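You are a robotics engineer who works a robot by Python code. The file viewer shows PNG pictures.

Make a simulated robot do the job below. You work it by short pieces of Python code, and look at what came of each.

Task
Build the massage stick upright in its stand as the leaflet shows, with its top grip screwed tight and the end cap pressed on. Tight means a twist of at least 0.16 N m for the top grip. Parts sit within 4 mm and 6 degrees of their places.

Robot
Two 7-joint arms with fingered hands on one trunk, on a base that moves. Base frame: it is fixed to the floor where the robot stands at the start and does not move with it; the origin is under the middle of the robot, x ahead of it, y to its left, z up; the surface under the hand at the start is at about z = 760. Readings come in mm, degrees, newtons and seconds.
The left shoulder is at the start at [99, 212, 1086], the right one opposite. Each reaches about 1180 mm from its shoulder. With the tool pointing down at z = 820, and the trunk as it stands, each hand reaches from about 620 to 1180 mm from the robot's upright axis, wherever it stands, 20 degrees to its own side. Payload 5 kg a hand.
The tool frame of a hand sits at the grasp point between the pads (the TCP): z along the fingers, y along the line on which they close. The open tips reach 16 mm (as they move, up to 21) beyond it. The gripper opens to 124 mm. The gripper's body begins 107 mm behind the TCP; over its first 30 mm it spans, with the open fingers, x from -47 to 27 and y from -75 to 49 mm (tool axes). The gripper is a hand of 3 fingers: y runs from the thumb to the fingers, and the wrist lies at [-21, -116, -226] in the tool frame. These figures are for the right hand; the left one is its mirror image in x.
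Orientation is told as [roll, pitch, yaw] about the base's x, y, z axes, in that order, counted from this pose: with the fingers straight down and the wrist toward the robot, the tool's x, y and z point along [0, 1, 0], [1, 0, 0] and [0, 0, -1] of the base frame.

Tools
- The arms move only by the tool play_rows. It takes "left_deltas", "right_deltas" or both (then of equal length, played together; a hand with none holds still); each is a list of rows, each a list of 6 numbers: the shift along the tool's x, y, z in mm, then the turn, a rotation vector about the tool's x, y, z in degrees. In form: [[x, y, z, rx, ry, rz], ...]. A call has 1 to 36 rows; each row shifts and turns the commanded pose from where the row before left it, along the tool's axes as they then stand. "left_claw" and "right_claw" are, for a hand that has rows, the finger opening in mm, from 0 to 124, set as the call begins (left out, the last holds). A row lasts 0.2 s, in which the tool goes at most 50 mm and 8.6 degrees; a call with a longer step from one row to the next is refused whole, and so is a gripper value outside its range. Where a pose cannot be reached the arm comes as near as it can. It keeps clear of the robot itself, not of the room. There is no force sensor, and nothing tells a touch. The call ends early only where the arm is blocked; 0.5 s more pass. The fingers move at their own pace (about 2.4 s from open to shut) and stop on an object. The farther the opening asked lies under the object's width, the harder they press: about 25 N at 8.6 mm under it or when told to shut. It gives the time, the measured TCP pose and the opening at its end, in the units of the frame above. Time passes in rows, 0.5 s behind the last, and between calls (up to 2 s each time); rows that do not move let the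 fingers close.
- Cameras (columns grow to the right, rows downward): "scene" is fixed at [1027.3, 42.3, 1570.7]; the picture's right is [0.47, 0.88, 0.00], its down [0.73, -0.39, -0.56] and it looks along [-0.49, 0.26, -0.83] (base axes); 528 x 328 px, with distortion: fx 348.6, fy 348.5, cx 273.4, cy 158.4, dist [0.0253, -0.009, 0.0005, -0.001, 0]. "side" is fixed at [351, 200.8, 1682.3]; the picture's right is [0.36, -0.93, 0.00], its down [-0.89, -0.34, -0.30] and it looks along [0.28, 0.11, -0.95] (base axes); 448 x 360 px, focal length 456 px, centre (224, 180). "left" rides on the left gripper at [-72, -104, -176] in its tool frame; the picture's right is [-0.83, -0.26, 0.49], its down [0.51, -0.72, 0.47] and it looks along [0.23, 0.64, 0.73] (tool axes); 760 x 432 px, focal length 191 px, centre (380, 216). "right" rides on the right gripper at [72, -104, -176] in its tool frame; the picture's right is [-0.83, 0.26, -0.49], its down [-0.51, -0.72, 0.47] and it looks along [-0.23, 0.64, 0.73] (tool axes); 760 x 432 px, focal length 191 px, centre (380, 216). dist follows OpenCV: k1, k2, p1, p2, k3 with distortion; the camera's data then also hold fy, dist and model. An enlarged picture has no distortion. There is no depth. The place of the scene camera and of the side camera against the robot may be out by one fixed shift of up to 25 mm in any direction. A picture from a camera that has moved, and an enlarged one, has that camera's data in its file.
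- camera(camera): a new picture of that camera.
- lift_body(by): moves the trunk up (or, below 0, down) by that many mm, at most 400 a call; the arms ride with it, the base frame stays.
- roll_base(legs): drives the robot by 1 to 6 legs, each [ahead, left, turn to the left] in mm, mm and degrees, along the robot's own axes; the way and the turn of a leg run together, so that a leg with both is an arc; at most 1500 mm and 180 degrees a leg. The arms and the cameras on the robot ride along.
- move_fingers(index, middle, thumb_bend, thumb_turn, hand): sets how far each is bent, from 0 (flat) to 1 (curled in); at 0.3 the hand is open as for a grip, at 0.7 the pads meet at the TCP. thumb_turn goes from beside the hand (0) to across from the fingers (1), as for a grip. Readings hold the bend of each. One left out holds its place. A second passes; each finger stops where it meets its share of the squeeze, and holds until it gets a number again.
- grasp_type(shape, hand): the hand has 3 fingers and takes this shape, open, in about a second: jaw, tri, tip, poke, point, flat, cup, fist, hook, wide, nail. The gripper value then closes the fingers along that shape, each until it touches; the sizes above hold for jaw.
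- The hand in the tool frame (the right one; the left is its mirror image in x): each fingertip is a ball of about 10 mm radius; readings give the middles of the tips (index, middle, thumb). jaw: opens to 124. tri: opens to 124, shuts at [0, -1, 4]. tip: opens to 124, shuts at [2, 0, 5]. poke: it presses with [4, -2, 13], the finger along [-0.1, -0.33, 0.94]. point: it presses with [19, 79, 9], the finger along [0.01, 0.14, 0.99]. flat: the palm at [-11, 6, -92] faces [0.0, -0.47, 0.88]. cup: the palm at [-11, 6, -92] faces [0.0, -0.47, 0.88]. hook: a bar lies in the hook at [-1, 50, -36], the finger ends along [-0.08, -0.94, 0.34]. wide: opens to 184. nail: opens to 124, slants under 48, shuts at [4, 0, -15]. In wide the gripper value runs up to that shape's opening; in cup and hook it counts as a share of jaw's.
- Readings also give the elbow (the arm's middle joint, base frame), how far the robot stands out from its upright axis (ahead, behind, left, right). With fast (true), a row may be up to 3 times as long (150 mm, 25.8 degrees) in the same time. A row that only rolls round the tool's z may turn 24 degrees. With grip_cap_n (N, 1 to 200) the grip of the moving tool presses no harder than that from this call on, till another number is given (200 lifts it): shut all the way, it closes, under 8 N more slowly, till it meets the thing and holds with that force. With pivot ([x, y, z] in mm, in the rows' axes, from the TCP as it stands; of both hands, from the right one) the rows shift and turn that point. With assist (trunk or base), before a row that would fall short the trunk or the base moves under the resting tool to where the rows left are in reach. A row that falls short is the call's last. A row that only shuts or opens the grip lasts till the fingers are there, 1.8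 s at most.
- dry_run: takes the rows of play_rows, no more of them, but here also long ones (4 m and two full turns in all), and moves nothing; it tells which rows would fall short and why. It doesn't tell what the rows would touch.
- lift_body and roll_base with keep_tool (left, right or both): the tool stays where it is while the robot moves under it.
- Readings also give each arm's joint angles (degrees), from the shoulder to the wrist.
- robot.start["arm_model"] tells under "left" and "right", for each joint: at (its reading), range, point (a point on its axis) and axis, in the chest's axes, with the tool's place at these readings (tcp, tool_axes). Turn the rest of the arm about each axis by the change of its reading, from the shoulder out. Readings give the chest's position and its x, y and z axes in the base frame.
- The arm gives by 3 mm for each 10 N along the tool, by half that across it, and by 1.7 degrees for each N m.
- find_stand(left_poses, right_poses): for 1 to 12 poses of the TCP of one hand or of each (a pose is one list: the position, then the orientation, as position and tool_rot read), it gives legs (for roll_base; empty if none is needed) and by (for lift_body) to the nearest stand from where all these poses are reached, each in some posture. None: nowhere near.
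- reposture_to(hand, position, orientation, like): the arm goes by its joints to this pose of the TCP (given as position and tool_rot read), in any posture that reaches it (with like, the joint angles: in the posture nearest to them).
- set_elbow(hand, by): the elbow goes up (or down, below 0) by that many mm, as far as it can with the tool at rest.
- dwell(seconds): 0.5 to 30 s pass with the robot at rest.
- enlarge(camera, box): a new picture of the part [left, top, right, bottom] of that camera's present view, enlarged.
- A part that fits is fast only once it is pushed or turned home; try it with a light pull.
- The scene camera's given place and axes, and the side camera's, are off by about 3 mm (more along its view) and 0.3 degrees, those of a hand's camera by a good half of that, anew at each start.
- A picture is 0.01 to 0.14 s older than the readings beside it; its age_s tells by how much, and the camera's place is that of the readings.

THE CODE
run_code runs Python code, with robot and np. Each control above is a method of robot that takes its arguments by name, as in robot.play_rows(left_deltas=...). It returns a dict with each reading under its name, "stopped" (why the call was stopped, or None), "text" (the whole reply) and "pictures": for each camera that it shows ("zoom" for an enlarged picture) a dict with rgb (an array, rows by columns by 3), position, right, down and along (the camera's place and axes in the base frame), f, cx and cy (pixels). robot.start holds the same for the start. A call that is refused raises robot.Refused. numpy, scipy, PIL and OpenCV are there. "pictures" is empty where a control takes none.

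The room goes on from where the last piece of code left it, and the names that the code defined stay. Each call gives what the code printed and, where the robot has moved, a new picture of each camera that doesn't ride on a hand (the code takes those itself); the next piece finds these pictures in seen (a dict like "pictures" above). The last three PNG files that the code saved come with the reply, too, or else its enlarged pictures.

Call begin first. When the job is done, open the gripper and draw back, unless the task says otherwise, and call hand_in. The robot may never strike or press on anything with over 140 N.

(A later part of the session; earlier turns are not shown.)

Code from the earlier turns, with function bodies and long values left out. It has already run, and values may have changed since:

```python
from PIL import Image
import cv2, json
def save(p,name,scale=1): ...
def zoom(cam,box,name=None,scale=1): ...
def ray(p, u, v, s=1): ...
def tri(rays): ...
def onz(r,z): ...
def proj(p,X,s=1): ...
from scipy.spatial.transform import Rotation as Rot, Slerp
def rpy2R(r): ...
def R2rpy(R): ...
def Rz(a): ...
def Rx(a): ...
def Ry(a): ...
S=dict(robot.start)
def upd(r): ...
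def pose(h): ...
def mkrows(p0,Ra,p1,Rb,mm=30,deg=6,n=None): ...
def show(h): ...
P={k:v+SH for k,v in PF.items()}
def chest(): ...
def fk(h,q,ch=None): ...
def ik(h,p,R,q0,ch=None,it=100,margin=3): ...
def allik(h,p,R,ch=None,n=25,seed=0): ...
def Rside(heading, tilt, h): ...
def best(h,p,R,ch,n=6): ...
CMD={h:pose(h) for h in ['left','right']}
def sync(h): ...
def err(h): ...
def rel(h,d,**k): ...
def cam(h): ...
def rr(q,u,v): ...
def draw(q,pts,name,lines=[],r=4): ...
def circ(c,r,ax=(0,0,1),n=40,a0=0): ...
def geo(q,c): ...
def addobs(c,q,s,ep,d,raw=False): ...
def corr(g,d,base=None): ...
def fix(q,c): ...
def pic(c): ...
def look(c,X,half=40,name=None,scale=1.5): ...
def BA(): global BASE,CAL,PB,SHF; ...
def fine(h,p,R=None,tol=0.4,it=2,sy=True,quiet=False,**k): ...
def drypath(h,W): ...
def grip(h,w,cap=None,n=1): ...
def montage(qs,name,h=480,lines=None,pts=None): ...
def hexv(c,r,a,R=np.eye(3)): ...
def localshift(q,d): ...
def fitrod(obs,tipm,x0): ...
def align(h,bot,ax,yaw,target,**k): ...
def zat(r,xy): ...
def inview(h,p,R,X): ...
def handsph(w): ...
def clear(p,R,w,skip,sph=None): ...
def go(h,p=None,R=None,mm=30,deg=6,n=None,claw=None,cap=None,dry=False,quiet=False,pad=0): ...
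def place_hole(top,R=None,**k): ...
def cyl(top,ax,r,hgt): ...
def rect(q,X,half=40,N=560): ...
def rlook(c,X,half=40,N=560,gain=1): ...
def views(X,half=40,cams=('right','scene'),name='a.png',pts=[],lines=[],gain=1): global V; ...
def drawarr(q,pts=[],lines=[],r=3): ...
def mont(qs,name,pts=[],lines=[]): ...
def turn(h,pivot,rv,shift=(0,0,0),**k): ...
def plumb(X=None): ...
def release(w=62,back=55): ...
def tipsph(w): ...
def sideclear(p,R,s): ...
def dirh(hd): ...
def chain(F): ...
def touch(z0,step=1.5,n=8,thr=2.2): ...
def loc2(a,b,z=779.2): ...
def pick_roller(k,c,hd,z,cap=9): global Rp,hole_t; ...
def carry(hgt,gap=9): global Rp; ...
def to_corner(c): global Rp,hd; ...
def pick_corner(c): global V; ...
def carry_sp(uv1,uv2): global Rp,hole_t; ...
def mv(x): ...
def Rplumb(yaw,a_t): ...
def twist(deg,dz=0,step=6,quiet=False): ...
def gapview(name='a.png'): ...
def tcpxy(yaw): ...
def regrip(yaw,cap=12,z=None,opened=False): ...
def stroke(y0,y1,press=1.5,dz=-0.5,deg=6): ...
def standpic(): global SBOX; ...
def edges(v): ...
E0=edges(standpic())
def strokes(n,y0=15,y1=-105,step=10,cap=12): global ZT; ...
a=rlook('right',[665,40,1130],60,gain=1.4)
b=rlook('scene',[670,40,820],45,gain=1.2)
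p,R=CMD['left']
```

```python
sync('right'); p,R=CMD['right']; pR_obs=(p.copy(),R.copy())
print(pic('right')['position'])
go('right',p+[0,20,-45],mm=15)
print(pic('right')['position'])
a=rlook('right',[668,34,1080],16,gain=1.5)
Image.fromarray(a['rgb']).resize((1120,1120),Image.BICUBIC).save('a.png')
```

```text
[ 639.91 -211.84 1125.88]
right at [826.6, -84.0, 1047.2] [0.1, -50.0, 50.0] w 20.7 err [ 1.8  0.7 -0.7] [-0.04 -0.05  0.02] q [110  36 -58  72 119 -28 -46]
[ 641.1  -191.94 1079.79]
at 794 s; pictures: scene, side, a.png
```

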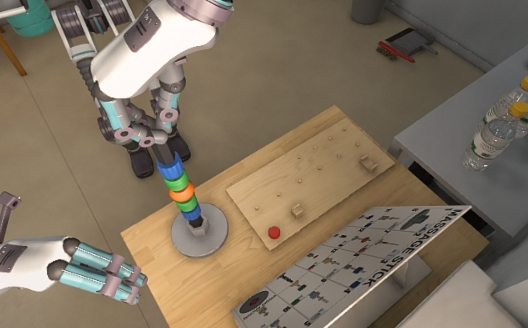

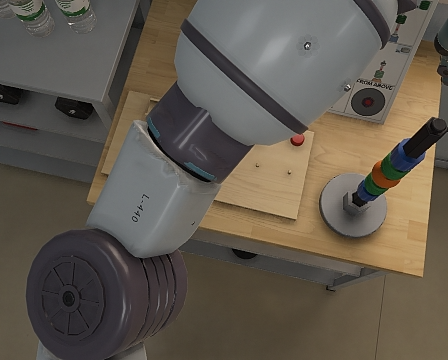

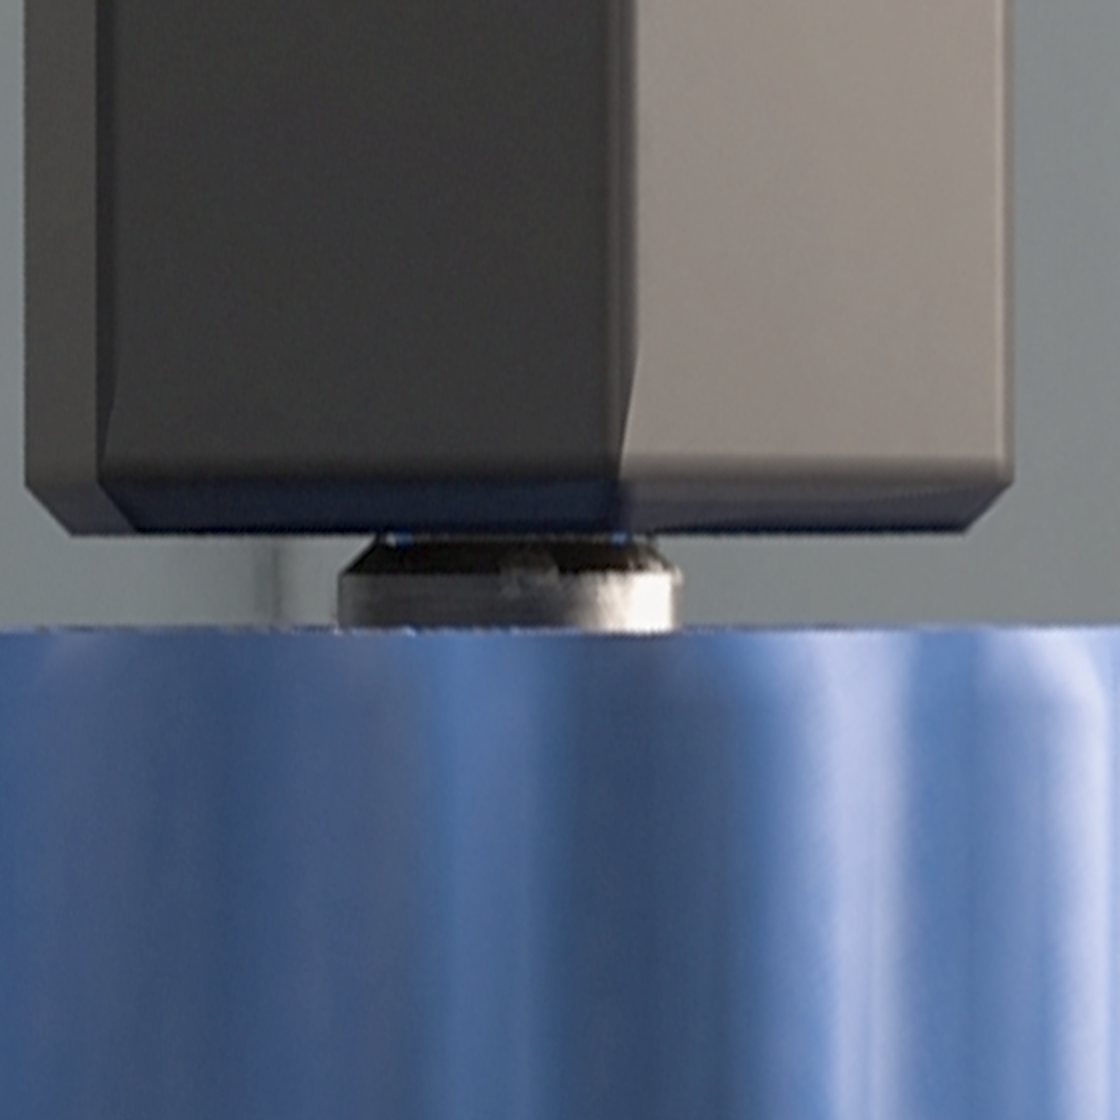

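```python
go('left',[690,45,1230],rpy2R([0,0,-60]),mm=12,quiet=True)
upd(robot.grasp_type(shape='tip',hand='left')); sync('left')
grip('left',26,n=1); grip('left',46,n=1)
go('left',[668,38,1225],rpy2R([0,0,4]),deg=8)
def hexfit(z=1092,c0=(668,35),show=None):
    v=rlook('right',[c0[0],c0[1],z],26,gain=1.5)
    g=cv2.GaussianBlur(v['rgb'].astype(np.float32),(0,0),1.2)[250:310].mean(0)
    pr=np.abs(np.gradient(g,axis=0)).sum(1); pr=np.sqrt(pr)
    cam=np.array(pic('right')['position'])[:2]; c0=np.array(c0,float); al=c0-cam; D=np.linalg.norm(al); al/=D; rt=np.array([al[1],-al[0]])
    best=(-1,)
    for off in np.arange(-10,10,0.1):
        for ph in np.arange(0,60,0.5):
            an=np.radians(ph+60*np.arange(6)); d=np.c_[np.cos(an),np.sin(an)]*14.6
            a=d@al; b=d@rt+off; u=280+b*D/(D+a)/v['mm']
            vis=(a<0)|(u==u.min())|(u==u.max())
            uu=np.sort(u[vis]); 
            sc=np.interp(uu[[0,-1]],np.arange(560),pr).sum()+np.sort(np.interp(uu[1:-1],np.arange(560),pr))[::-1][:2].sum()
            if sc>best[0]: best=(sc,off,ph,uu)
    if show:
        im=v['rgb'].copy()
        for u in best[3]: im[270:290,int(round(u))]=[255,0,255]
        Image.fromarray(im).save(show)
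    return round(best[1],1),best[2]
print(hexfit(show='a.png'))
views([668,36,1150],30,name='b.png',gain=1.4,pts=[[668.4,37.1,1160.5]])
```

```text
left w 23.5 tips [[-2.1, 22.5, 5.2], [13.3, -3.6, -56.6], [0.4, -23.8, 4.2]] p [692.5, 46.0, 1230.7] [-0.1, 0.0, -60.3]
left w 46.5 tips [[-0.8, 32.3, 4.6], [13.3, -3.6, -56.6], [0.1, -33.0, 3.7]] p [692.5, 46.1, 1230.7] [-0.1, 0.0, -60.3]
left at [667.5, 38.6, 1226.9] [-0.3, -0.3, 4.1] w 46.9 err [-0.5  0.6  1.9] [-0.28 -0.32  0.1 ] q [154  25 -88  78  81 -88  56]
(np.float64(-1.8), np.float64(37.5))
mm/px 0.10714285714285714
at 802 s; pictures: scene, side, a.png, b.png
```

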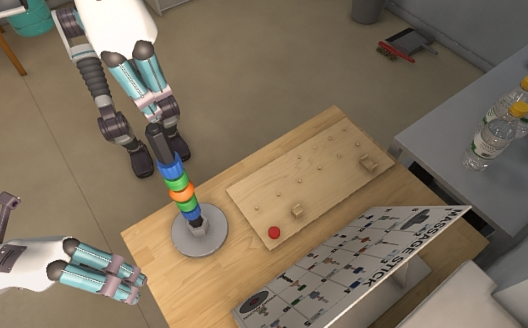

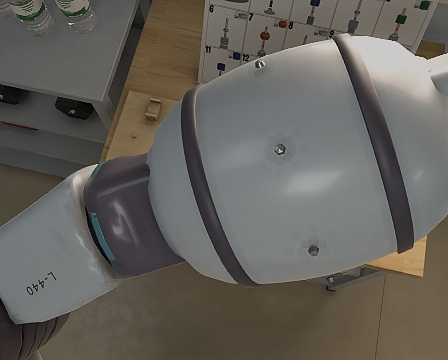

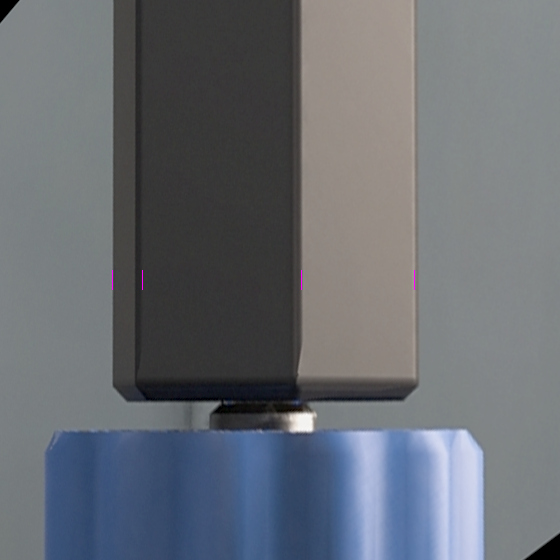

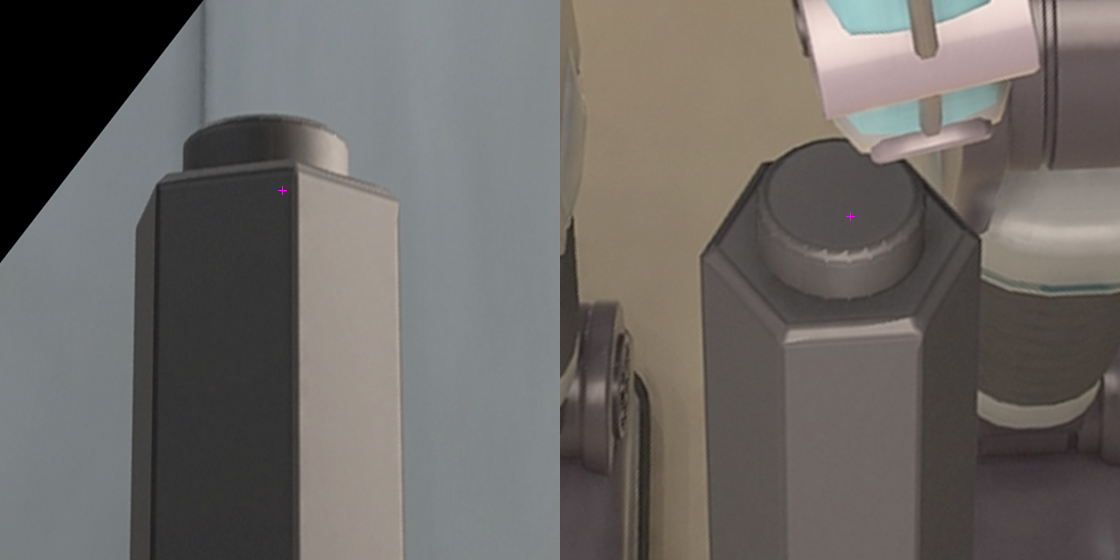

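```python
def hexfit(z=1090,c0=(668,36),show=None):
    v=rlook('right',[c0[0],c0[1],z],26,gain=1.5)
    g=cv2.GaussianBlur(v['rgb'].astype(np.float32),(0,0),1.5)[250:310].mean(0)
    pr=np.abs(np.gradient(g,axis=0)).sum(1)
    cam=np.array(v['position'] if 'position' in v else pic('right')['position'])[:2]; c0=np.array(c0,float); al=c0-cam; D=np.linalg.norm(al); al/=D; rt=np.array([al[1],-al[0]])
    best=(-1,); prs=np.sqrt(pr)
    for off in np.arange(-10,10,0.1):
        for ph in np.arange(0,60,0.5):
            an=np.radians(ph+60*np.arange(6)); d=np.c_[np.cos(an),np.sin(an)]*14.75
            a=d@al; b=d@rt+off; u=280+b*D/(D+a)/v['mm']
            inner=(a<-1)&(u>u.min()+8)&(u<u.max()-8)
            sc=np.interp([u.min(),u.max()],np.arange(560),prs).sum()+1.2*np.max(np.interp(u[inner],np.arange(560),prs))
            if sc>best[0]: best=(sc,off,ph,np.r_[u.min(),u[inner],u.max()])
    if show:
        im=v['rgb'].copy()
        for u in best[3]: im[270:290,int(round(u))-1:int(round(u))+1]=[255,0,255]
        Image.fromarray(im).save(show)
    return round(float(best[1]),1),float(best[2])
print(hexfit(show='a.png'))
go('left',[665,36,1185],mm=15,quiet=True)
go('left',[665,36,1139],mm=8)
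views([667,36,1135],45,name='b.png',gain=1.4,pts=[[668.4,37.1,1160.5]])
```

```text
(-1.6, 37.0)
left at [665.1, 34.4, 1139.2] [-0.2, -0.3, 3.9] w 46.9 err [ 0.1 -1.6  0.2] [-0.18 -0.31 -0.1 ] q [149  28 -90  86  77 -85  62]
mm/px 0.16071428571428573
at 805 s; pictures: scene, side, a.png, b.png
```

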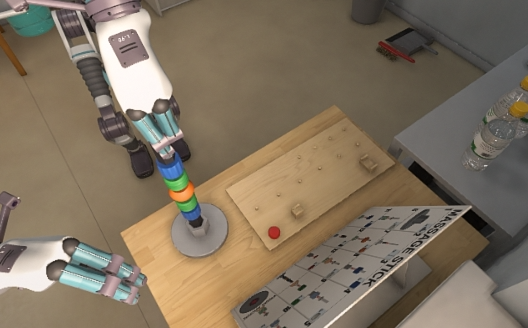

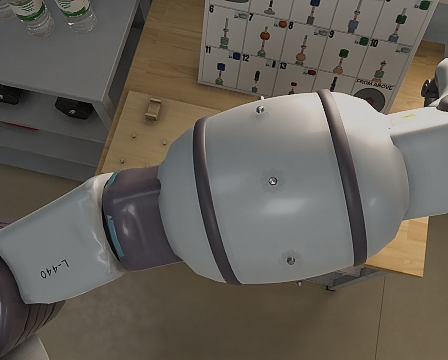

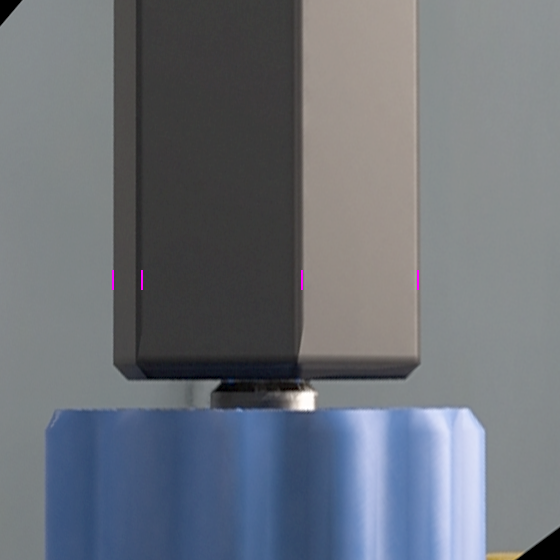

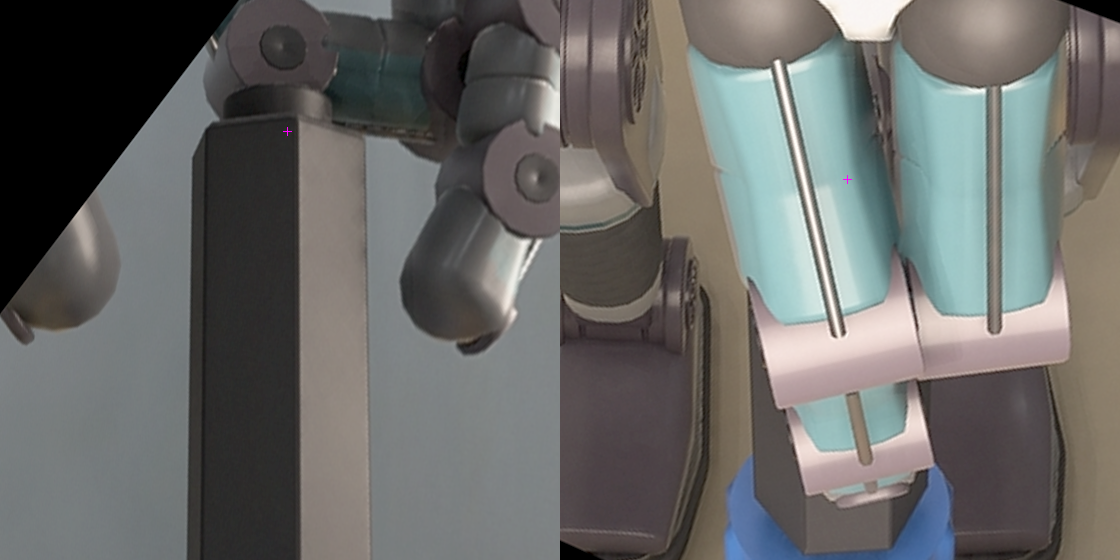

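```python
go('left',[668.5,35.5,1139],rpy2R([0,0,7]),quiet=True)
grip('left',0,cap=10,n=7); 
E0=edges(standpic()); print(hexfit(),E0,S['left_position'],S['left_tool_rot'])
def yawof(R): return np.degrees(np.arctan2(R[1,1],R[0,1]))
def twist(step,n,dxy=(0,0),lim=3.5,slip=8,vision=True):
    ph0=hexfit() if vision else None; y0=S['left_tool_rot'][2]
    for i in range(n):
        p,R=CMD['left']; go('left',p+np.r_[np.array(dxy)*step,-1.25*step/360],Rz(-step)@R,deg=2.5,quiet=True)
        de=edges(standpic())-E0; e=err('left')
        hf=hexfit() if vision else None
        lag=((hf[1]-ph0[1])-(S['left_tool_rot'][2]-y0)+30)%60-30 if vision else 0
        print('yaw',S['left_tool_rot'][2],'err',e[0],round(float(e[1][2]),2),'hex',hf,'lag',round(lag,1),'stand',np.round(de,1),'w',S['left_width'],S['left_fingertips'][0],S['left_fingertips'][2])
        if abs(de.mean())>lim or abs(lag)>slip or (vision and abs(hf[0])>6): return False
    return True
ok=twist(5,4,dxy=(3.0/120,0))
views([667,36,1125],55,name='b.png',gain=1.4,pts=[[668.4,37.1,1160.5]])
```

```text
left w 24.9 tips [[-2.7, 21.0, 5.2], [13.2, -4.4, -70.1], [-1.2, -20.1, 2.4]] p [668.1, 35.1, 1139.0] [-0.1, 0.0, 7.0]
(0.4, 36.5) [310.02 155.28] [668.1, 35.1, 1139.0] [-0.1, 0.0, 7.0]
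yaw 1.9 err [-0.23 -0.3   0.02] -0.1 hex (0.4, 34.5) lag 3.1 stand [ 0. -0.] w 24.6 [-1.9, 21.1, 5.5] [-1.2, -21.6, 3.4]
yaw -2.6 err [ 2.55 -0.8   0.63] 0.4 hex (1.2, 34.5) lag 7.6 stand [-0. -0.] w 24.3 [-1.9, 21.1, 5.5] [-3.0, -20.6, 3.2]
yaw -7.4 err [-0.08 -0.5   0.55] 0.6 hex (0.9, 34.0) lag 11.9 stand [-0.1 -0. ] w 23.5 [-1.9, 21.1, 5.5] [-2.9, -20.1, 3.0]
mm/px 0.19642857142857142
at 811 s; pictures: scene, side, b.png
```

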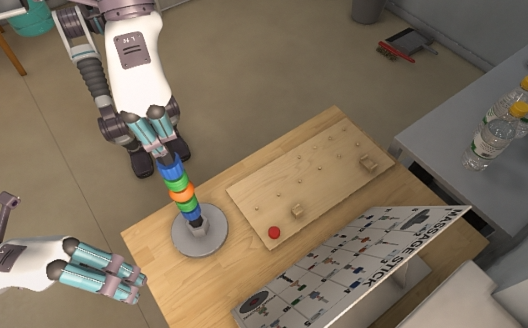

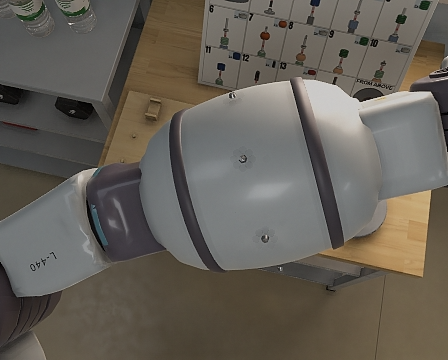

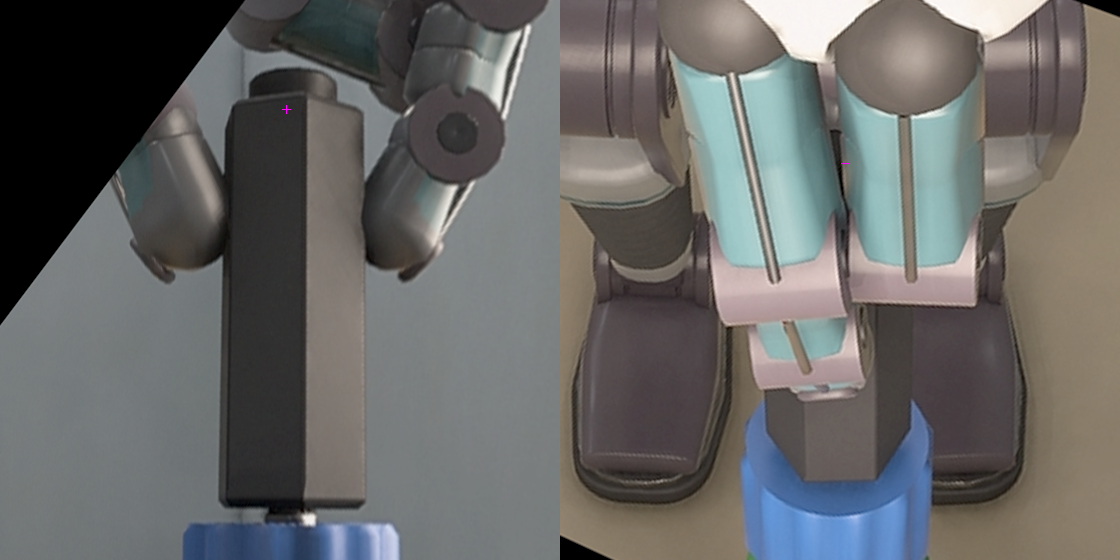

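```python
grip('left',44,n=2); print(hexfit())
go('left',[668.0,37.0,1139],rpy2R([0,0,5]),quiet=True); print(S['left_position'],S['left_tool_rot'])
grip('left',0,cap=20,n=8); 
print(hexfit(),edges(standpic())-E0,S['left_position'],S['left_tool_rot'],err('left'))
views([667,36,1125],55,name='a.png',gain=1.4,pts=[[668.4,37.1,1160.5]])
look('left',S['left_position'],45,'b.png')
```

```text
left w 43.9 tips [[-1.8, 30.6, 5.7], [13.3, -4.0, -58.0], [-0.6, -32.8, 4.1]] p [669.0, 34.9, 1139.6] [-0.5, -0.1, -7.9]
(-1.9, 34.0)
[667.5, 37.0, 1140.6] [-0.2, -0.1, 5.3]
left w 20.5 tips [[-3.3, 19.8, 5.2], [11.6, -4.3, -70.8], [0.2, -22.2, 3.1]] p [667.6, 37.2, 1140.3] [-0.1, -0.1, 5.3]
(-1.6, 33.5) [ 0.03 -0.06] [667.6, 37.2, 1140.3] [-0.1, -0.1, 5.3] (array([-0.4,  0.2,  1.3]), array([-0.09, -0.11,  0.3 ]))
mm/px 0.19642857142857142
at 816 s; pictures: scene, side, a.png, b.png
```

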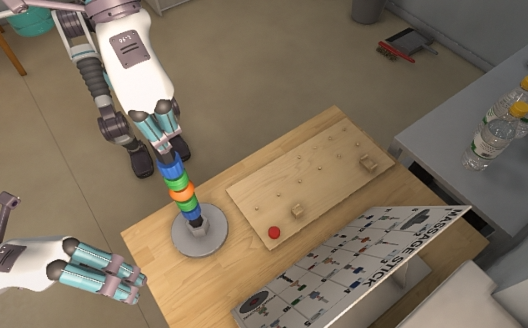

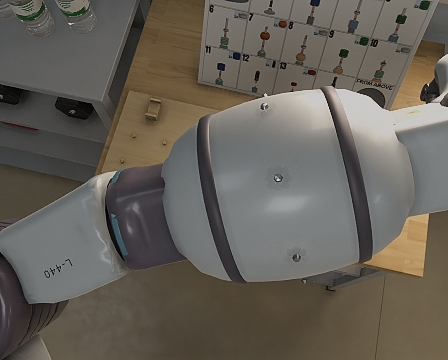

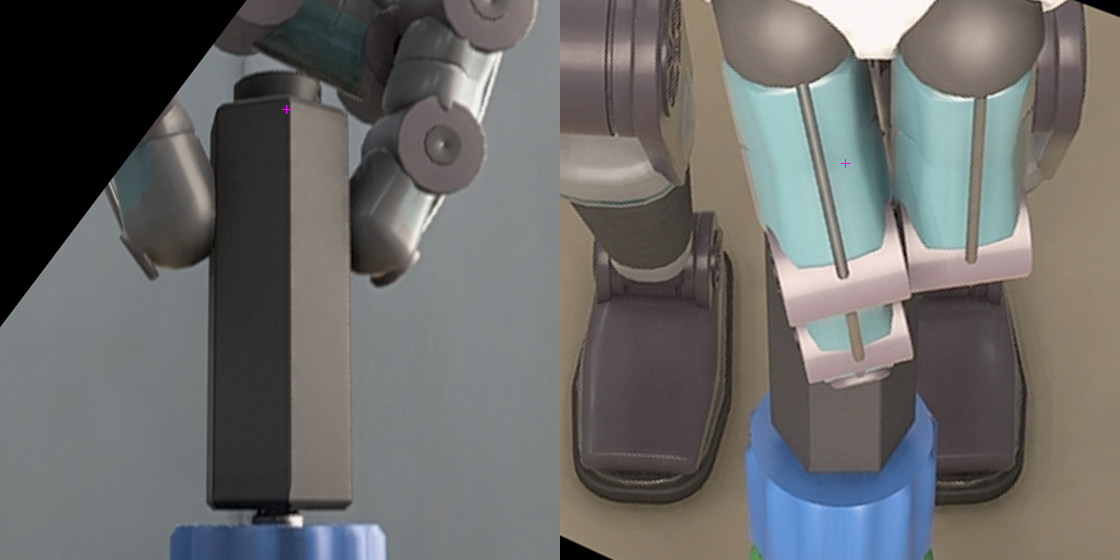

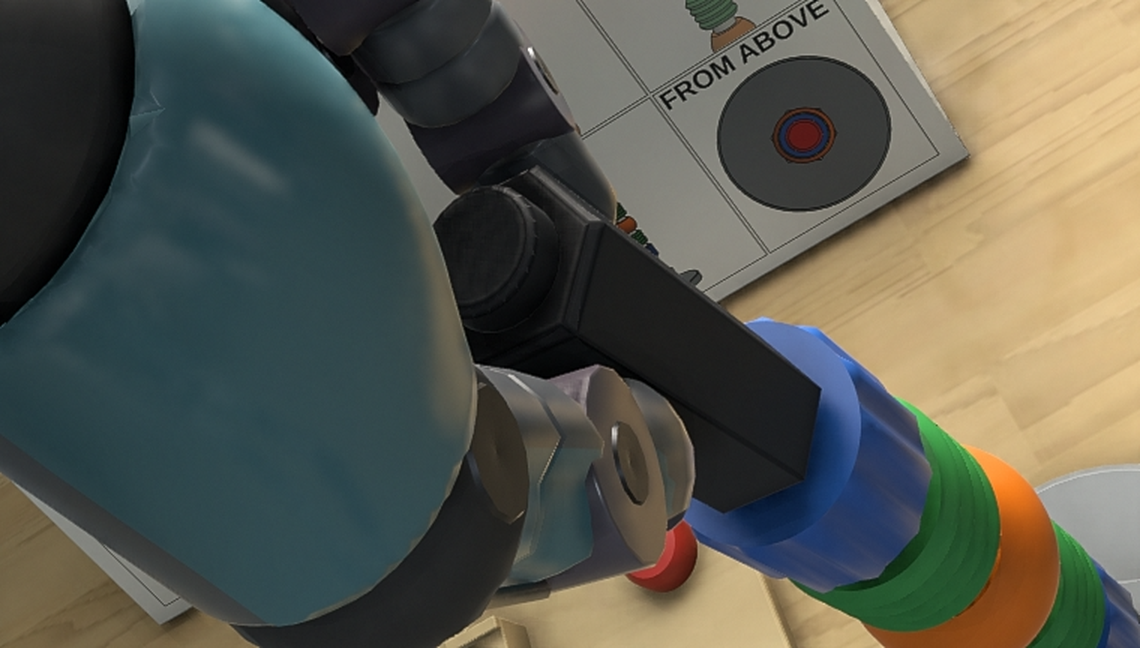

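```python
ok=twist(2,12,dxy=(3.0/120,0),slip=10)
views([667,36,1125],55,name='a.png',gain=1.4,pts=[[668.4,37.1,1160.5]])
```

```text
yaw 3.4 err [-0.45  0.5   1.31] 0.4 hex (-1.6, 33.0) lag 1.4 stand [ 0. -0.] w 20.5 [-3.3, 19.8, 5.2] [-1.4, -22.6, 3.2]
yaw 1.3 err [-0.4   0.5   1.31] 0.3 hex (-1.5, 32.5) lag 3.0 stand [ 0. -0.] w 20.5 [-2.8, 18.7, 4.6] [-1.4, -22.6, 3.2]
yaw -0.5 err [-0.25  0.8   1.52] 0.5 hex (-1.0, 32.5) lag 4.8 stand [-0.  -0.1] w 20.6 [-2.8, 18.7, 4.6] [-1.9, -20.7, 3.3]
yaw -2.5 err [0.7  1.   1.53] 0.5 hex (-1.2, 32.5) lag 6.8 stand [-0. -0.] w 20.6 [-2.8, 18.7, 4.6] [-3.6, -21.5, 3.1]
yaw -4.4 err [0.45 1.   1.53] 0.6 hex (-1.0, 32.5) lag 8.7 stand [ 0.  -0.1] w 20.6 [-2.8, 18.7, 4.6] [-3.6, -21.5, 3.1]
yaw -6.5 err [0.7  0.5  1.54] 0.5 hex (-0.9, 32.5) lag 10.8 stand [-0. -0.] w 20.8 [-2.8, 18.7, 4.6] [-4.1, -21.4, 4.1]
mm/px 0.19642857142857142
at 819 s; pictures: scene, side, a.png
```

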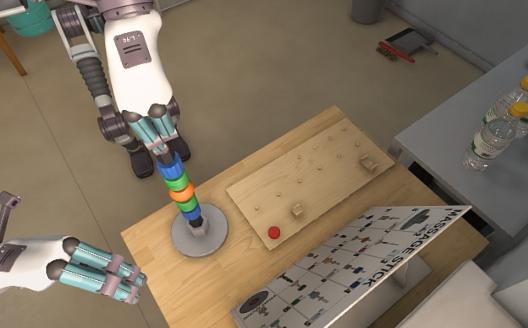

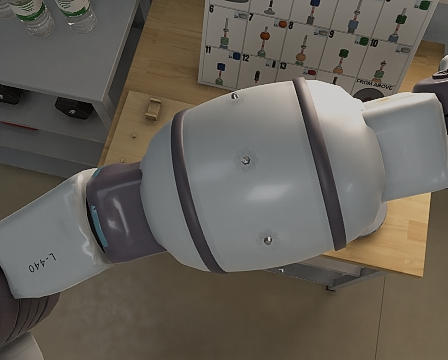

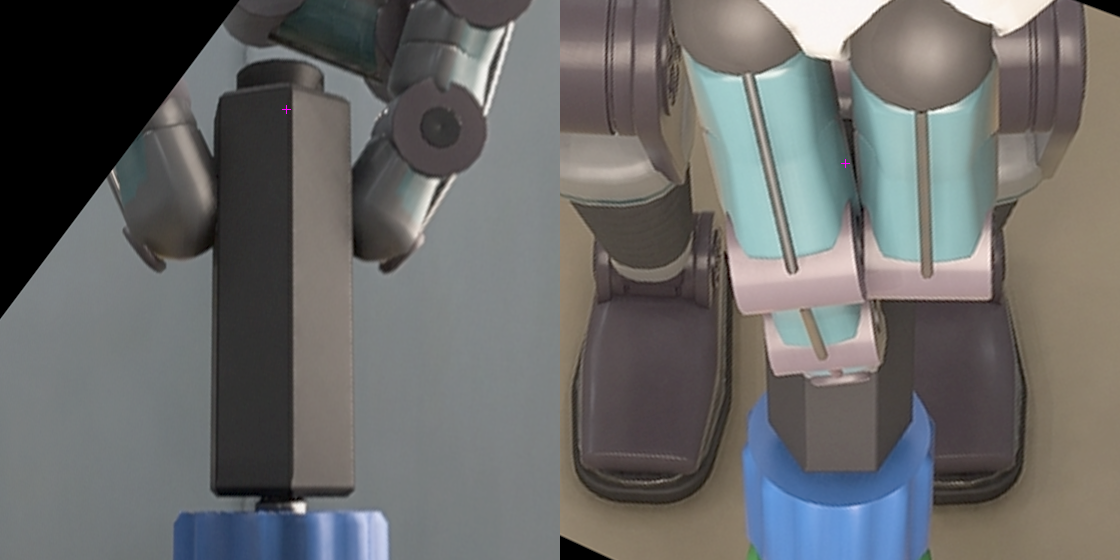

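```python
p=pic('left'); Image.fromarray(p['rgb']).resize((1520,864),Image.BICUBIC).save('a.png'); print(p['position'],p['along'])
print(S['left_joint angles'])
```

```text
[ 554.75  -24.57 1317.16] [ 0.66  0.16 -0.73]
[147.8, 29.3, -88.2, 85.1, 79.6, -80.0, 50.7]
at 819 s; pictures: a.png
```

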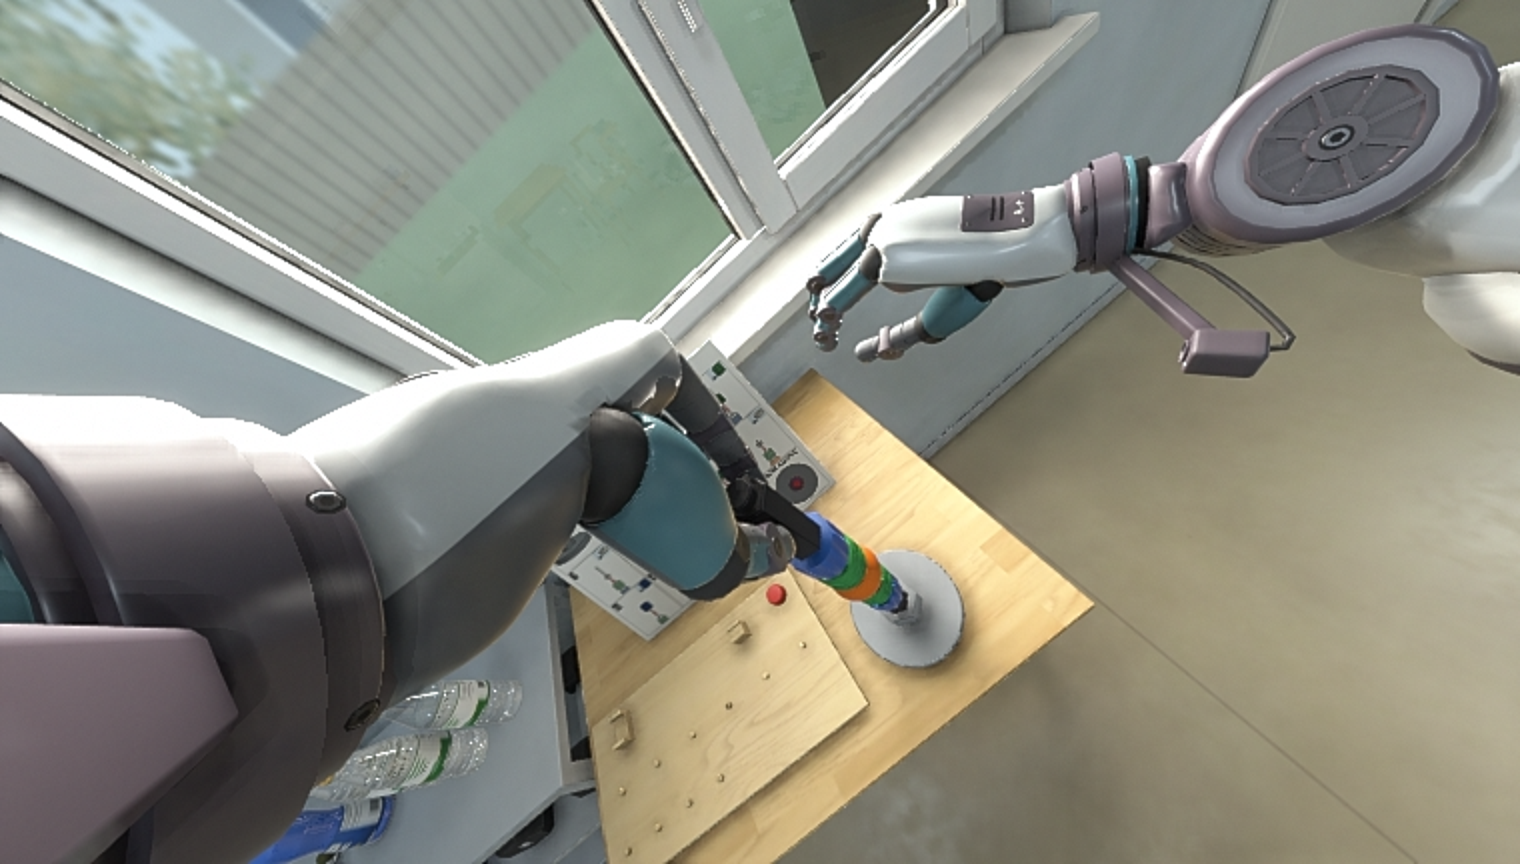

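```python
BOX=[([40,15,166,87],'far'),([330,60,456,132],'wall'),([440,0,566,72],'wall'),([300,330,426,402],769),([430,270,556,342],760),([150,335,276,407],930)]
def shots():
    return [fix(robot.enlarge(camera='left',box=b)['pictures']['zoom'],'left') for b,_ in BOX]
def spring(A,B,verbose=True):
    rowsA=[];rowsb=[];tcp=pose('left')[0]; per=[]
    for k,(a,b) in enumerate(zip(A,B)):
        ga,gb=[cv2.GaussianBlur(cv2.cvtColor(x['rgb'],cv2.COLOR_RGB2GRAY),(0,0),1.2) for x in (a,b)]
        f=cv2.goodFeaturesToTrack(ga,40,0.03,15,blockSize=9)
        if f is None: continue
        g,st,_=cv2.calcOpticalFlowPyrLK(ga,gb,f,None,winSize=(31,31),maxLevel=3)
        f=f[st[:,0]==1,0]; g=g[st[:,0]==1,0]; d=g-f; m=np.median(d,0); ok=np.linalg.norm(d-m,axis=1)<3
        per.append((ok.sum(),np.round(m,1).tolist()))
        for u,dd in zip(f[ok],d[ok]):
            r=a['along']+a['right']*(u[0]-a['cx'])/a['f']+a['down']*(u[1]-a['cy'])/a['f']; o=a['position']; kind=BOX[k][1]
            t=6000 if kind=='far' else ((1200-o[0])/r[0] if kind=='wall' else (kind-o[2])/r[2])
            X=o+r*t; J=np.zeros((2,6)); u0=proj(a,X)
            for j in range(6):
                e=np.zeros(3); e[j%3]=1
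                X2=X-e if j<3 else tcp+Rot.from_rotvec(-np.radians(0.1)*e).apply(X-tcp)
                J[:,j]=(proj(a,X2)-u0)*(1 if j<3 else 10)
            rowsA.append(J); rowsb.append(dd)
    J=np.concatenate(rowsA); b=np.concatenate(rowsb); w=np.ones(len(b))
    for it in range(6):
        x=np.linalg.lstsq(J*w[:,None],b*w,rcond=None)[0]; r=J@x-b; w=1/np.sqrt(1+(r/0.3)**2)
    if verbose: print('shift mm',np.round(x[:3],2).tolist(),'turn deg',np.round(x[3:],3).tolist(),'res',round(float(np.median(np.abs(r))),2),per)
    return x
A0=shots(); grip('left',0,n=2); A1=shots(); spring(A0,A1)
q0=np.array(S['left_joint angles'])
grip('left',44,n=3); A2=shots(); spring(A1,A2); print(np.array(S['left_joint angles'])-q0, hexfit())
grip('left',44,n=3); A3=shots(); spring(A2,A3)
```

```text
left w 20.4 tips [[-2.8, 18.7, 4.6], [12.6, -3.2, -71.6], [-4.1, -21.4, 4.1]] p [669.1, 36.8, 1139.7] [0.0, 0.0, -6.5]
shift mm [-0.09, 0.39, 0.1] turn deg [-0.101, 0.023, -0.836] res 0.45 [(np.int64(1), [-22.5, 18.700000762939453]), (np.int64(11), [-11.899999618530273, 2.799999952316284]), (np.int64(8), [-25.200000762939453, 15.0]), (np.int64(15), [0.6000000238418579, 14.699999809265137]), (np.int64(34), [-1.100000023841858, -0.4000000059604645]), (np.int64(16), [-9.800000190734863, 25.299999237060547])]
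left w 43.6 tips [[0.2, 32.3, 4.8], [13.4, -4.6, -56.9], [-0.1, -33.2, 4.5]] p [668.0, 35.6, 1138.9] [0.0, 0.0, -7.0]
shift mm [0.12, -0.15, -0.52] turn deg [-0.053, 0.078, -0.4] res 0.38 [(np.int64(1), [-19.799999237060547, 5.099999904632568]), (np.int64(19), [-7.099999904632568, -0.30000001192092896]), (np.int64(8), [-13.100000381469727, 4.699999809265137]), (np.int64(24), [-1.2999999523162842, 7.099999904632568]), (np.int64(31), [-2.0, -0.20000000298023224]), (np.int64(26), [-6.599999904632568, 12.800000190734863])]
[-0.1  0.1  0.   0.1  0.1  0.2 -0.4] (-1.0, 32.5)
left w 43.6 tips [[0.2, 32.3, 4.8], [13.4, -4.6, -56.9], [-0.1, -33.2, 4.5]] p [668.0, 35.6, 1139.0] [0.0, 0.0, -7.0]
shift mm [0.07, -0.02, 0.15] turn deg [-0.002, 0.003, 0.006] res 0.27 [(np.int64(7), [-1.5, -1.0]), (np.int64(27), [0.20000000298023224, 0.30000001192092896]), (np.int64(12), [0.20000000298023224, 0.20000000298023224]), (np.int64(24), [-0.0, -0.20000000298023224]), (np.int64(40), [0.4000000059604645, 0.30000001192092896]), (np.int64(40), [0.30000001192092896, -0.10000000149011612])]
at 822 s; pictures: scene, side, 1528_zoom.png, 1529_zoom.png, 1530_zoom.png
```

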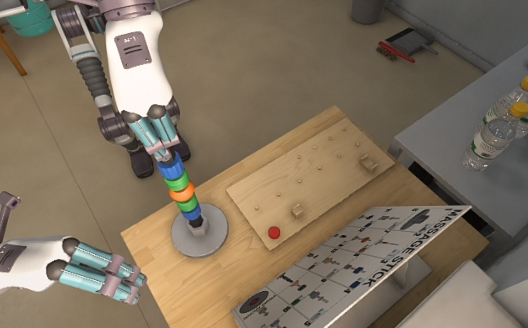

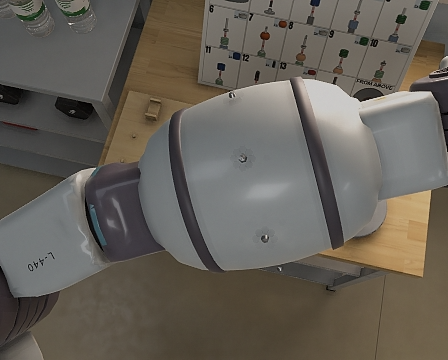

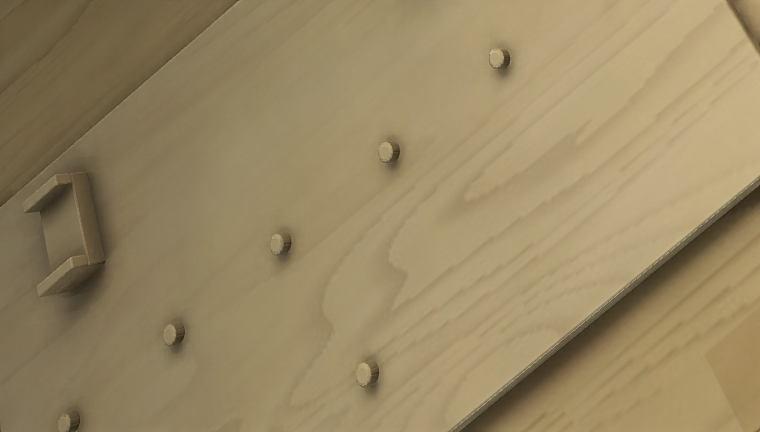

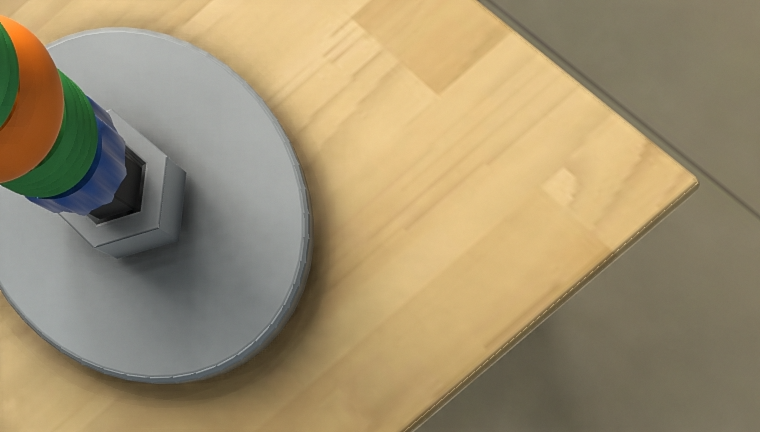

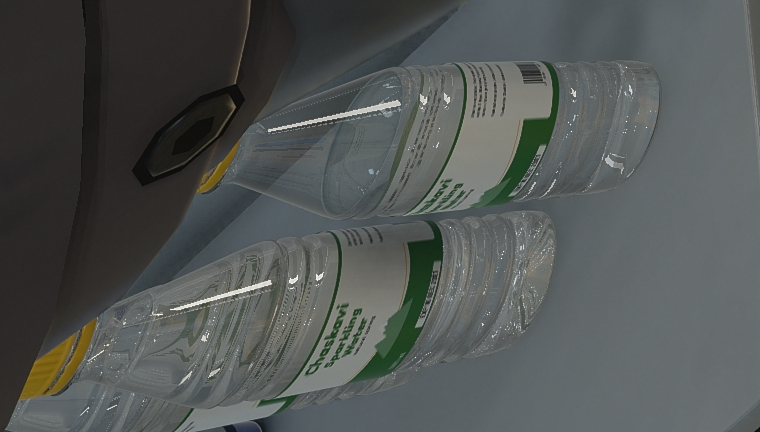

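```python
go('left',[668.0,36.3,1139],rpy2R([0,0,9]),quiet=True); print(S['left_position'],S['left_tool_rot'])
grip('left',0,cap=25,n=8); 
print(hexfit(),edges(standpic())-E0,S['left_position'],S['left_tool_rot'],err('left'))
def twist2(step,n,arm=9,lim=3.5):
    ph0=hexfit(); y0=S['left_tool_rot'][2]
    for i in range(n):
        p,R=CMD['left']; pv=p+R[:,1]*arm
        go('left',pv+Rz(-step)@(p-pv),Rz(-step)@R,deg=2.5,quiet=True,pad=1)
        de=edges(standpic())-E0; e=err('left'); hf=hexfit()
        print('yaw',S['left_tool_rot'][2],'err',e[0],round(float(e[1][2]),2),'hex',hf,'stand',np.round(de,1),'w',S['left_width'],S['left_fingertips'][0],S['left_fingertips'][2])
        if abs(de.mean())>lim or abs(hf[0])>6: return False
    return True
ok=twist2(2,7)
views([667,36,1125],55,name='a.png',gain=1.4,pts=[[668.4,37.1,1160.5]])
```

```text
[667.9, 35.6, 1140.3] [-0.2, -0.1, 8.9]
left w 20.0 tips [[-1.7, 18.9, 5.2], [12.4, -3.1, -69.7], [-0.2, -21.4, 3.0]] p [667.6, 37.3, 1139.4] [-0.2, -0.1, 8.9]
(-0.6, 33.0) [ 0.   -0.03] [667.6, 37.3, 1139.4] [-0.2, -0.1, 8.9] (array([-0.4,  1. ,  0.4]), array([-0.18, -0.13, -0.1 ]))
yaw 7.3 err [-0.66  0.89  0.3 ] 0.3 hex (-0.7, 32.5) stand [-0.1 -0. ] w 20.0 [-1.7, 18.9, 5.2] [-0.2, -21.4, 3.0]
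yaw 5.4 err [0.18 0.08 1.7 ] 0.4 hex (-0.9, 32.5) stand [-0.1 -0.1] w 20.1 [-1.7, 18.9, 5.2] [-0.9, -22.2, 3.0]
yaw 3.3 err [ 0.2  -0.24  1.7 ] 0.3 hex (-0.9, 32.5) stand [-0.  -0.1] w 20.1 [-1.7, 18.9, 5.2] [-2.0, -21.8, 3.2]
yaw 1.3 err [ 0.01 -0.15  1.8 ] 0.3 hex (-1.1, 32.5) stand [-0. -0.] w 20.2 [-1.7, 18.9, 5.2] [-3.4, -22.4, 3.1]
yaw -0.5 err [ 0.71 -0.16  0.4 ] 0.5 hex (-1.0, 32.5) stand [-0. -0.] w 20.2 [-1.7, 18.9, 5.2] [-3.4, -22.4, 3.1]
yaw -2.5 err [ 0.5  -0.08  0.5 ] 0.5 hex (-2.5, 32.5) stand [-0.1 -0.1] w 20.1 [-1.7, 18.9, 5.2] [-3.8, -20.0, 3.5]
yaw -4.5 err [-0.62 -0.89  0.9 ] 0.5 hex (-2.5, 32.5) stand [-0.1 -0.1] w 19.2 [-1.8, 19.3, 4.6] [-3.8, -20.0, 3.5]
mm/px 0.19642857142857142
at 831 s; pictures: scene, side, a.png
```

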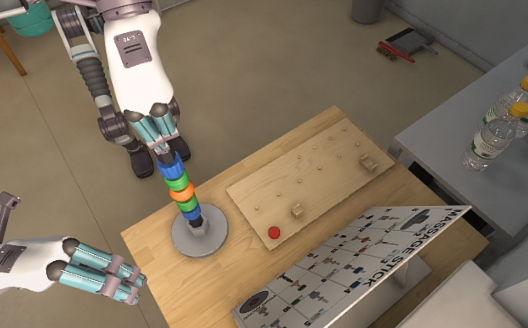

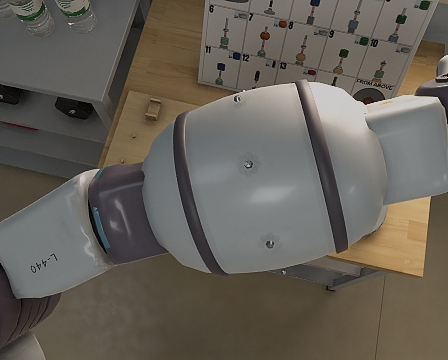

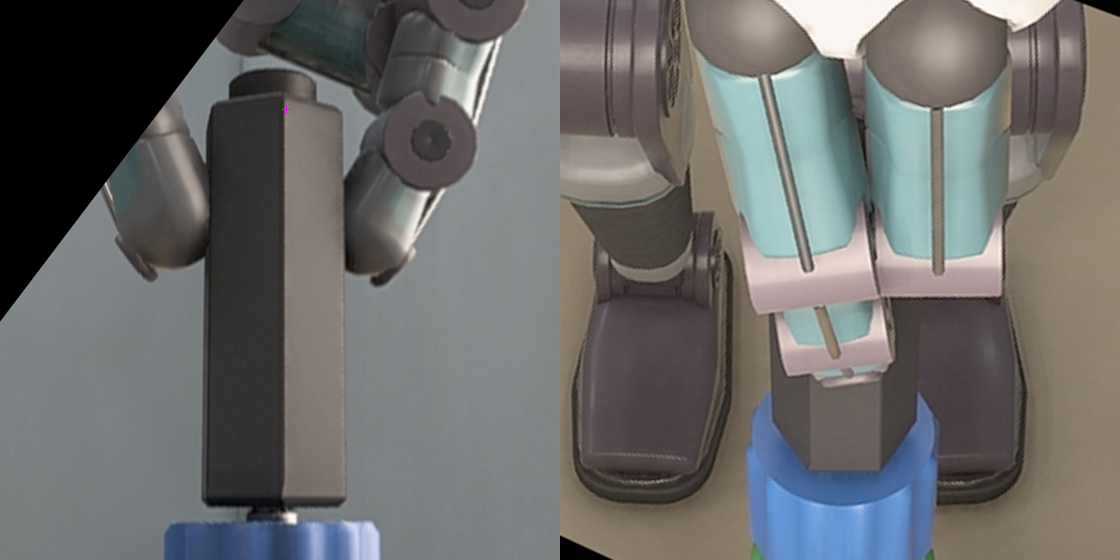

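```python
ok=twist2(2,3)
views([667,36,1125],55,name='a.png',gain=1.4,pts=[[668.4,37.1,1160.5]])
grip('left',0,n=3); A1=shots(); grip('left',0,n=2); A1b=shots(); spring(A1,A1b,False); print(np.round(spring(A1,A1b,False),3))
q0=np.array(S['left_joint angles'])
grip('left',44,n=3); grip('left',44,n=2); A2=shots(); print(np.round(spring(A1b,A2,False),3)); print(np.array(S['left_joint angles'])-q0, hexfit())
```

```text
yaw -6.5 err [-0.56 -1.1   0.9 ] 0.5 hex (-2.5, 32.5) stand [-0.  -0.1] w 19.2 [-1.8, 19.3, 4.6] [-3.8, -20.0, 3.5]
yaw -8.1 err [-0.5  -1.32  0.9 ] 0.9 hex (-2.6, 32.5) stand [-0.1  0. ] w 19.2 [-1.8, 19.3, 4.6] [-4.5, -22.0, 3.1]
yaw -10.1 err [-0.25 -1.53  0.3 ] 0.9 hex (-2.3, 32.0) stand [-0.1 -0.1] w 19.1 [-1.8, 19.3, 4.6] [-4.5, -22.0, 3.1]
mm/px 0.19642857142857142
left w 19.1 tips [[-1.8, 19.3, 4.6], [13.1, -3.4, -71.2], [-4.5, -22.0, 3.1]] p [667.8, 37.9, 1139.3] [0.0, 0.0, -10.0]
left w 19.1 tips [[-1.8, 19.3, 4.6], [13.1, -3.4, -71.2], [-4.5, -22.0, 3.1]] p [667.8, 37.9, 1139.3] [0.0, 0.0, -10.0]
[ 0.4  -0.01  0.73 -0.04  0.1   0.  ]
left w 43.7 tips [[-0.5, 31.3, 5.4], [12.8, -4.6, -56.8], [-1.1, -33.0, 3.8]] p [667.4, 38.3, 1139.1] [0.0, 0.2, -11.0]
left w 43.7 tips [[-0.5, 31.3, 5.4], [12.8, -4.6, -56.8], [-1.1, -33.0, 3.8]] p [667.4, 38.3, 1139.2] [0.0, 0.2, -11.0]
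[ 0.39  1.8   0.84 -0.2   0.34 -1.05]
[-0.2  0.1  0.3 -0.1  0.5  0.3 -1.1] (-2.4, 32.5)
at 837 s; pictures: scene, side, a.png
```

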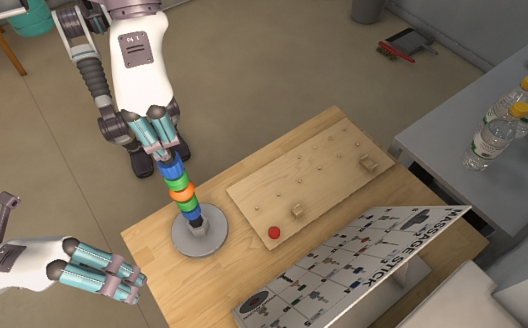

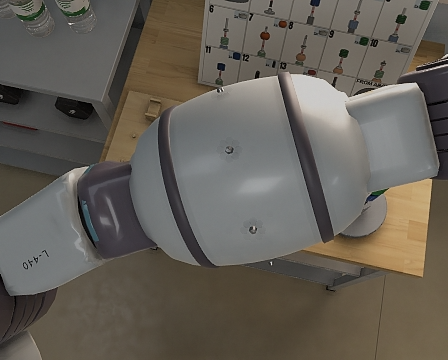

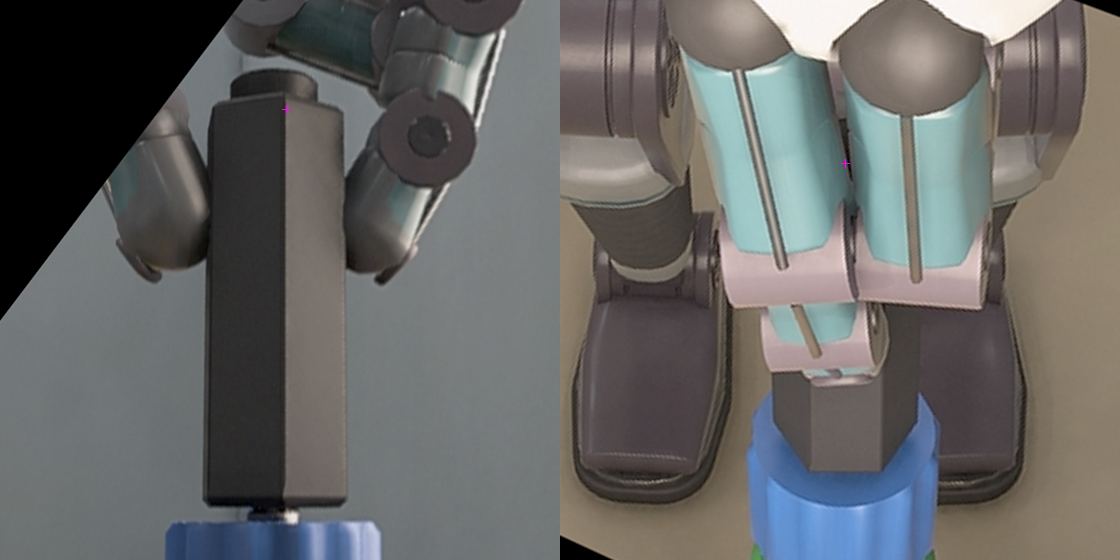

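```python
a=rlook('right',[666,38,1080],16,gain=1.5)
def topview(c,X,half,N=800,gain=1.3):
    p=pic(c); uv=np.array([proj(p,np.array(X)+[a*half,b*half,0]) for a in(-1,1) for b in (-1,1)]); H,W=p['rgb'].shape[:2]
    cu,cv=(uv.max(0)+uv.min(0))/2; hu,hv=(uv.max(0)-uv.min(0))/2
    hv=min(max(hv,hu*H/W,H/12),H/2); hu=hv*W/H; cu=np.clip(cu,hu,W-hu); cv=np.clip(cv,hv,H-hv)
    q=fix(robot.enlarge(camera=c,box=[int(round(cu-hu)),int(round(cv-hv)),int(round(cu+hu)),int(round(cv+hv))])['pictures']['zoom'],c)
    s=(np.arange(N)-N/2)*2*half/N; G=np.stack([X[0]+s[:,None]+0*s[None,:],X[1]+s[None,:]+0*s[:,None],np.full((N,N),X[2])],-1)-q['position']
    z=G@q['along']; mu=(q['cx']+q['f']*(G@q['right'])/z).astype(np.float32); mv=(q['cy']+q['f']*(G@q['down'])/z).astype(np.float32)
    im=cv2.remap(q['rgb'],mu,mv,cv2.INTER_CUBIC)
    return (255*(im/255.)**(1/gain)).astype(np.uint8)
Image.fromarray(topview('scene',[668.4,37.1,817.6],30,gain=1.6)).save('b.png')
Image.fromarray(a['rgb']).resize((900,900),Image.BICUBIC).save('a.png')
```

```text
at 837 s; pictures: b.png, a.png
```

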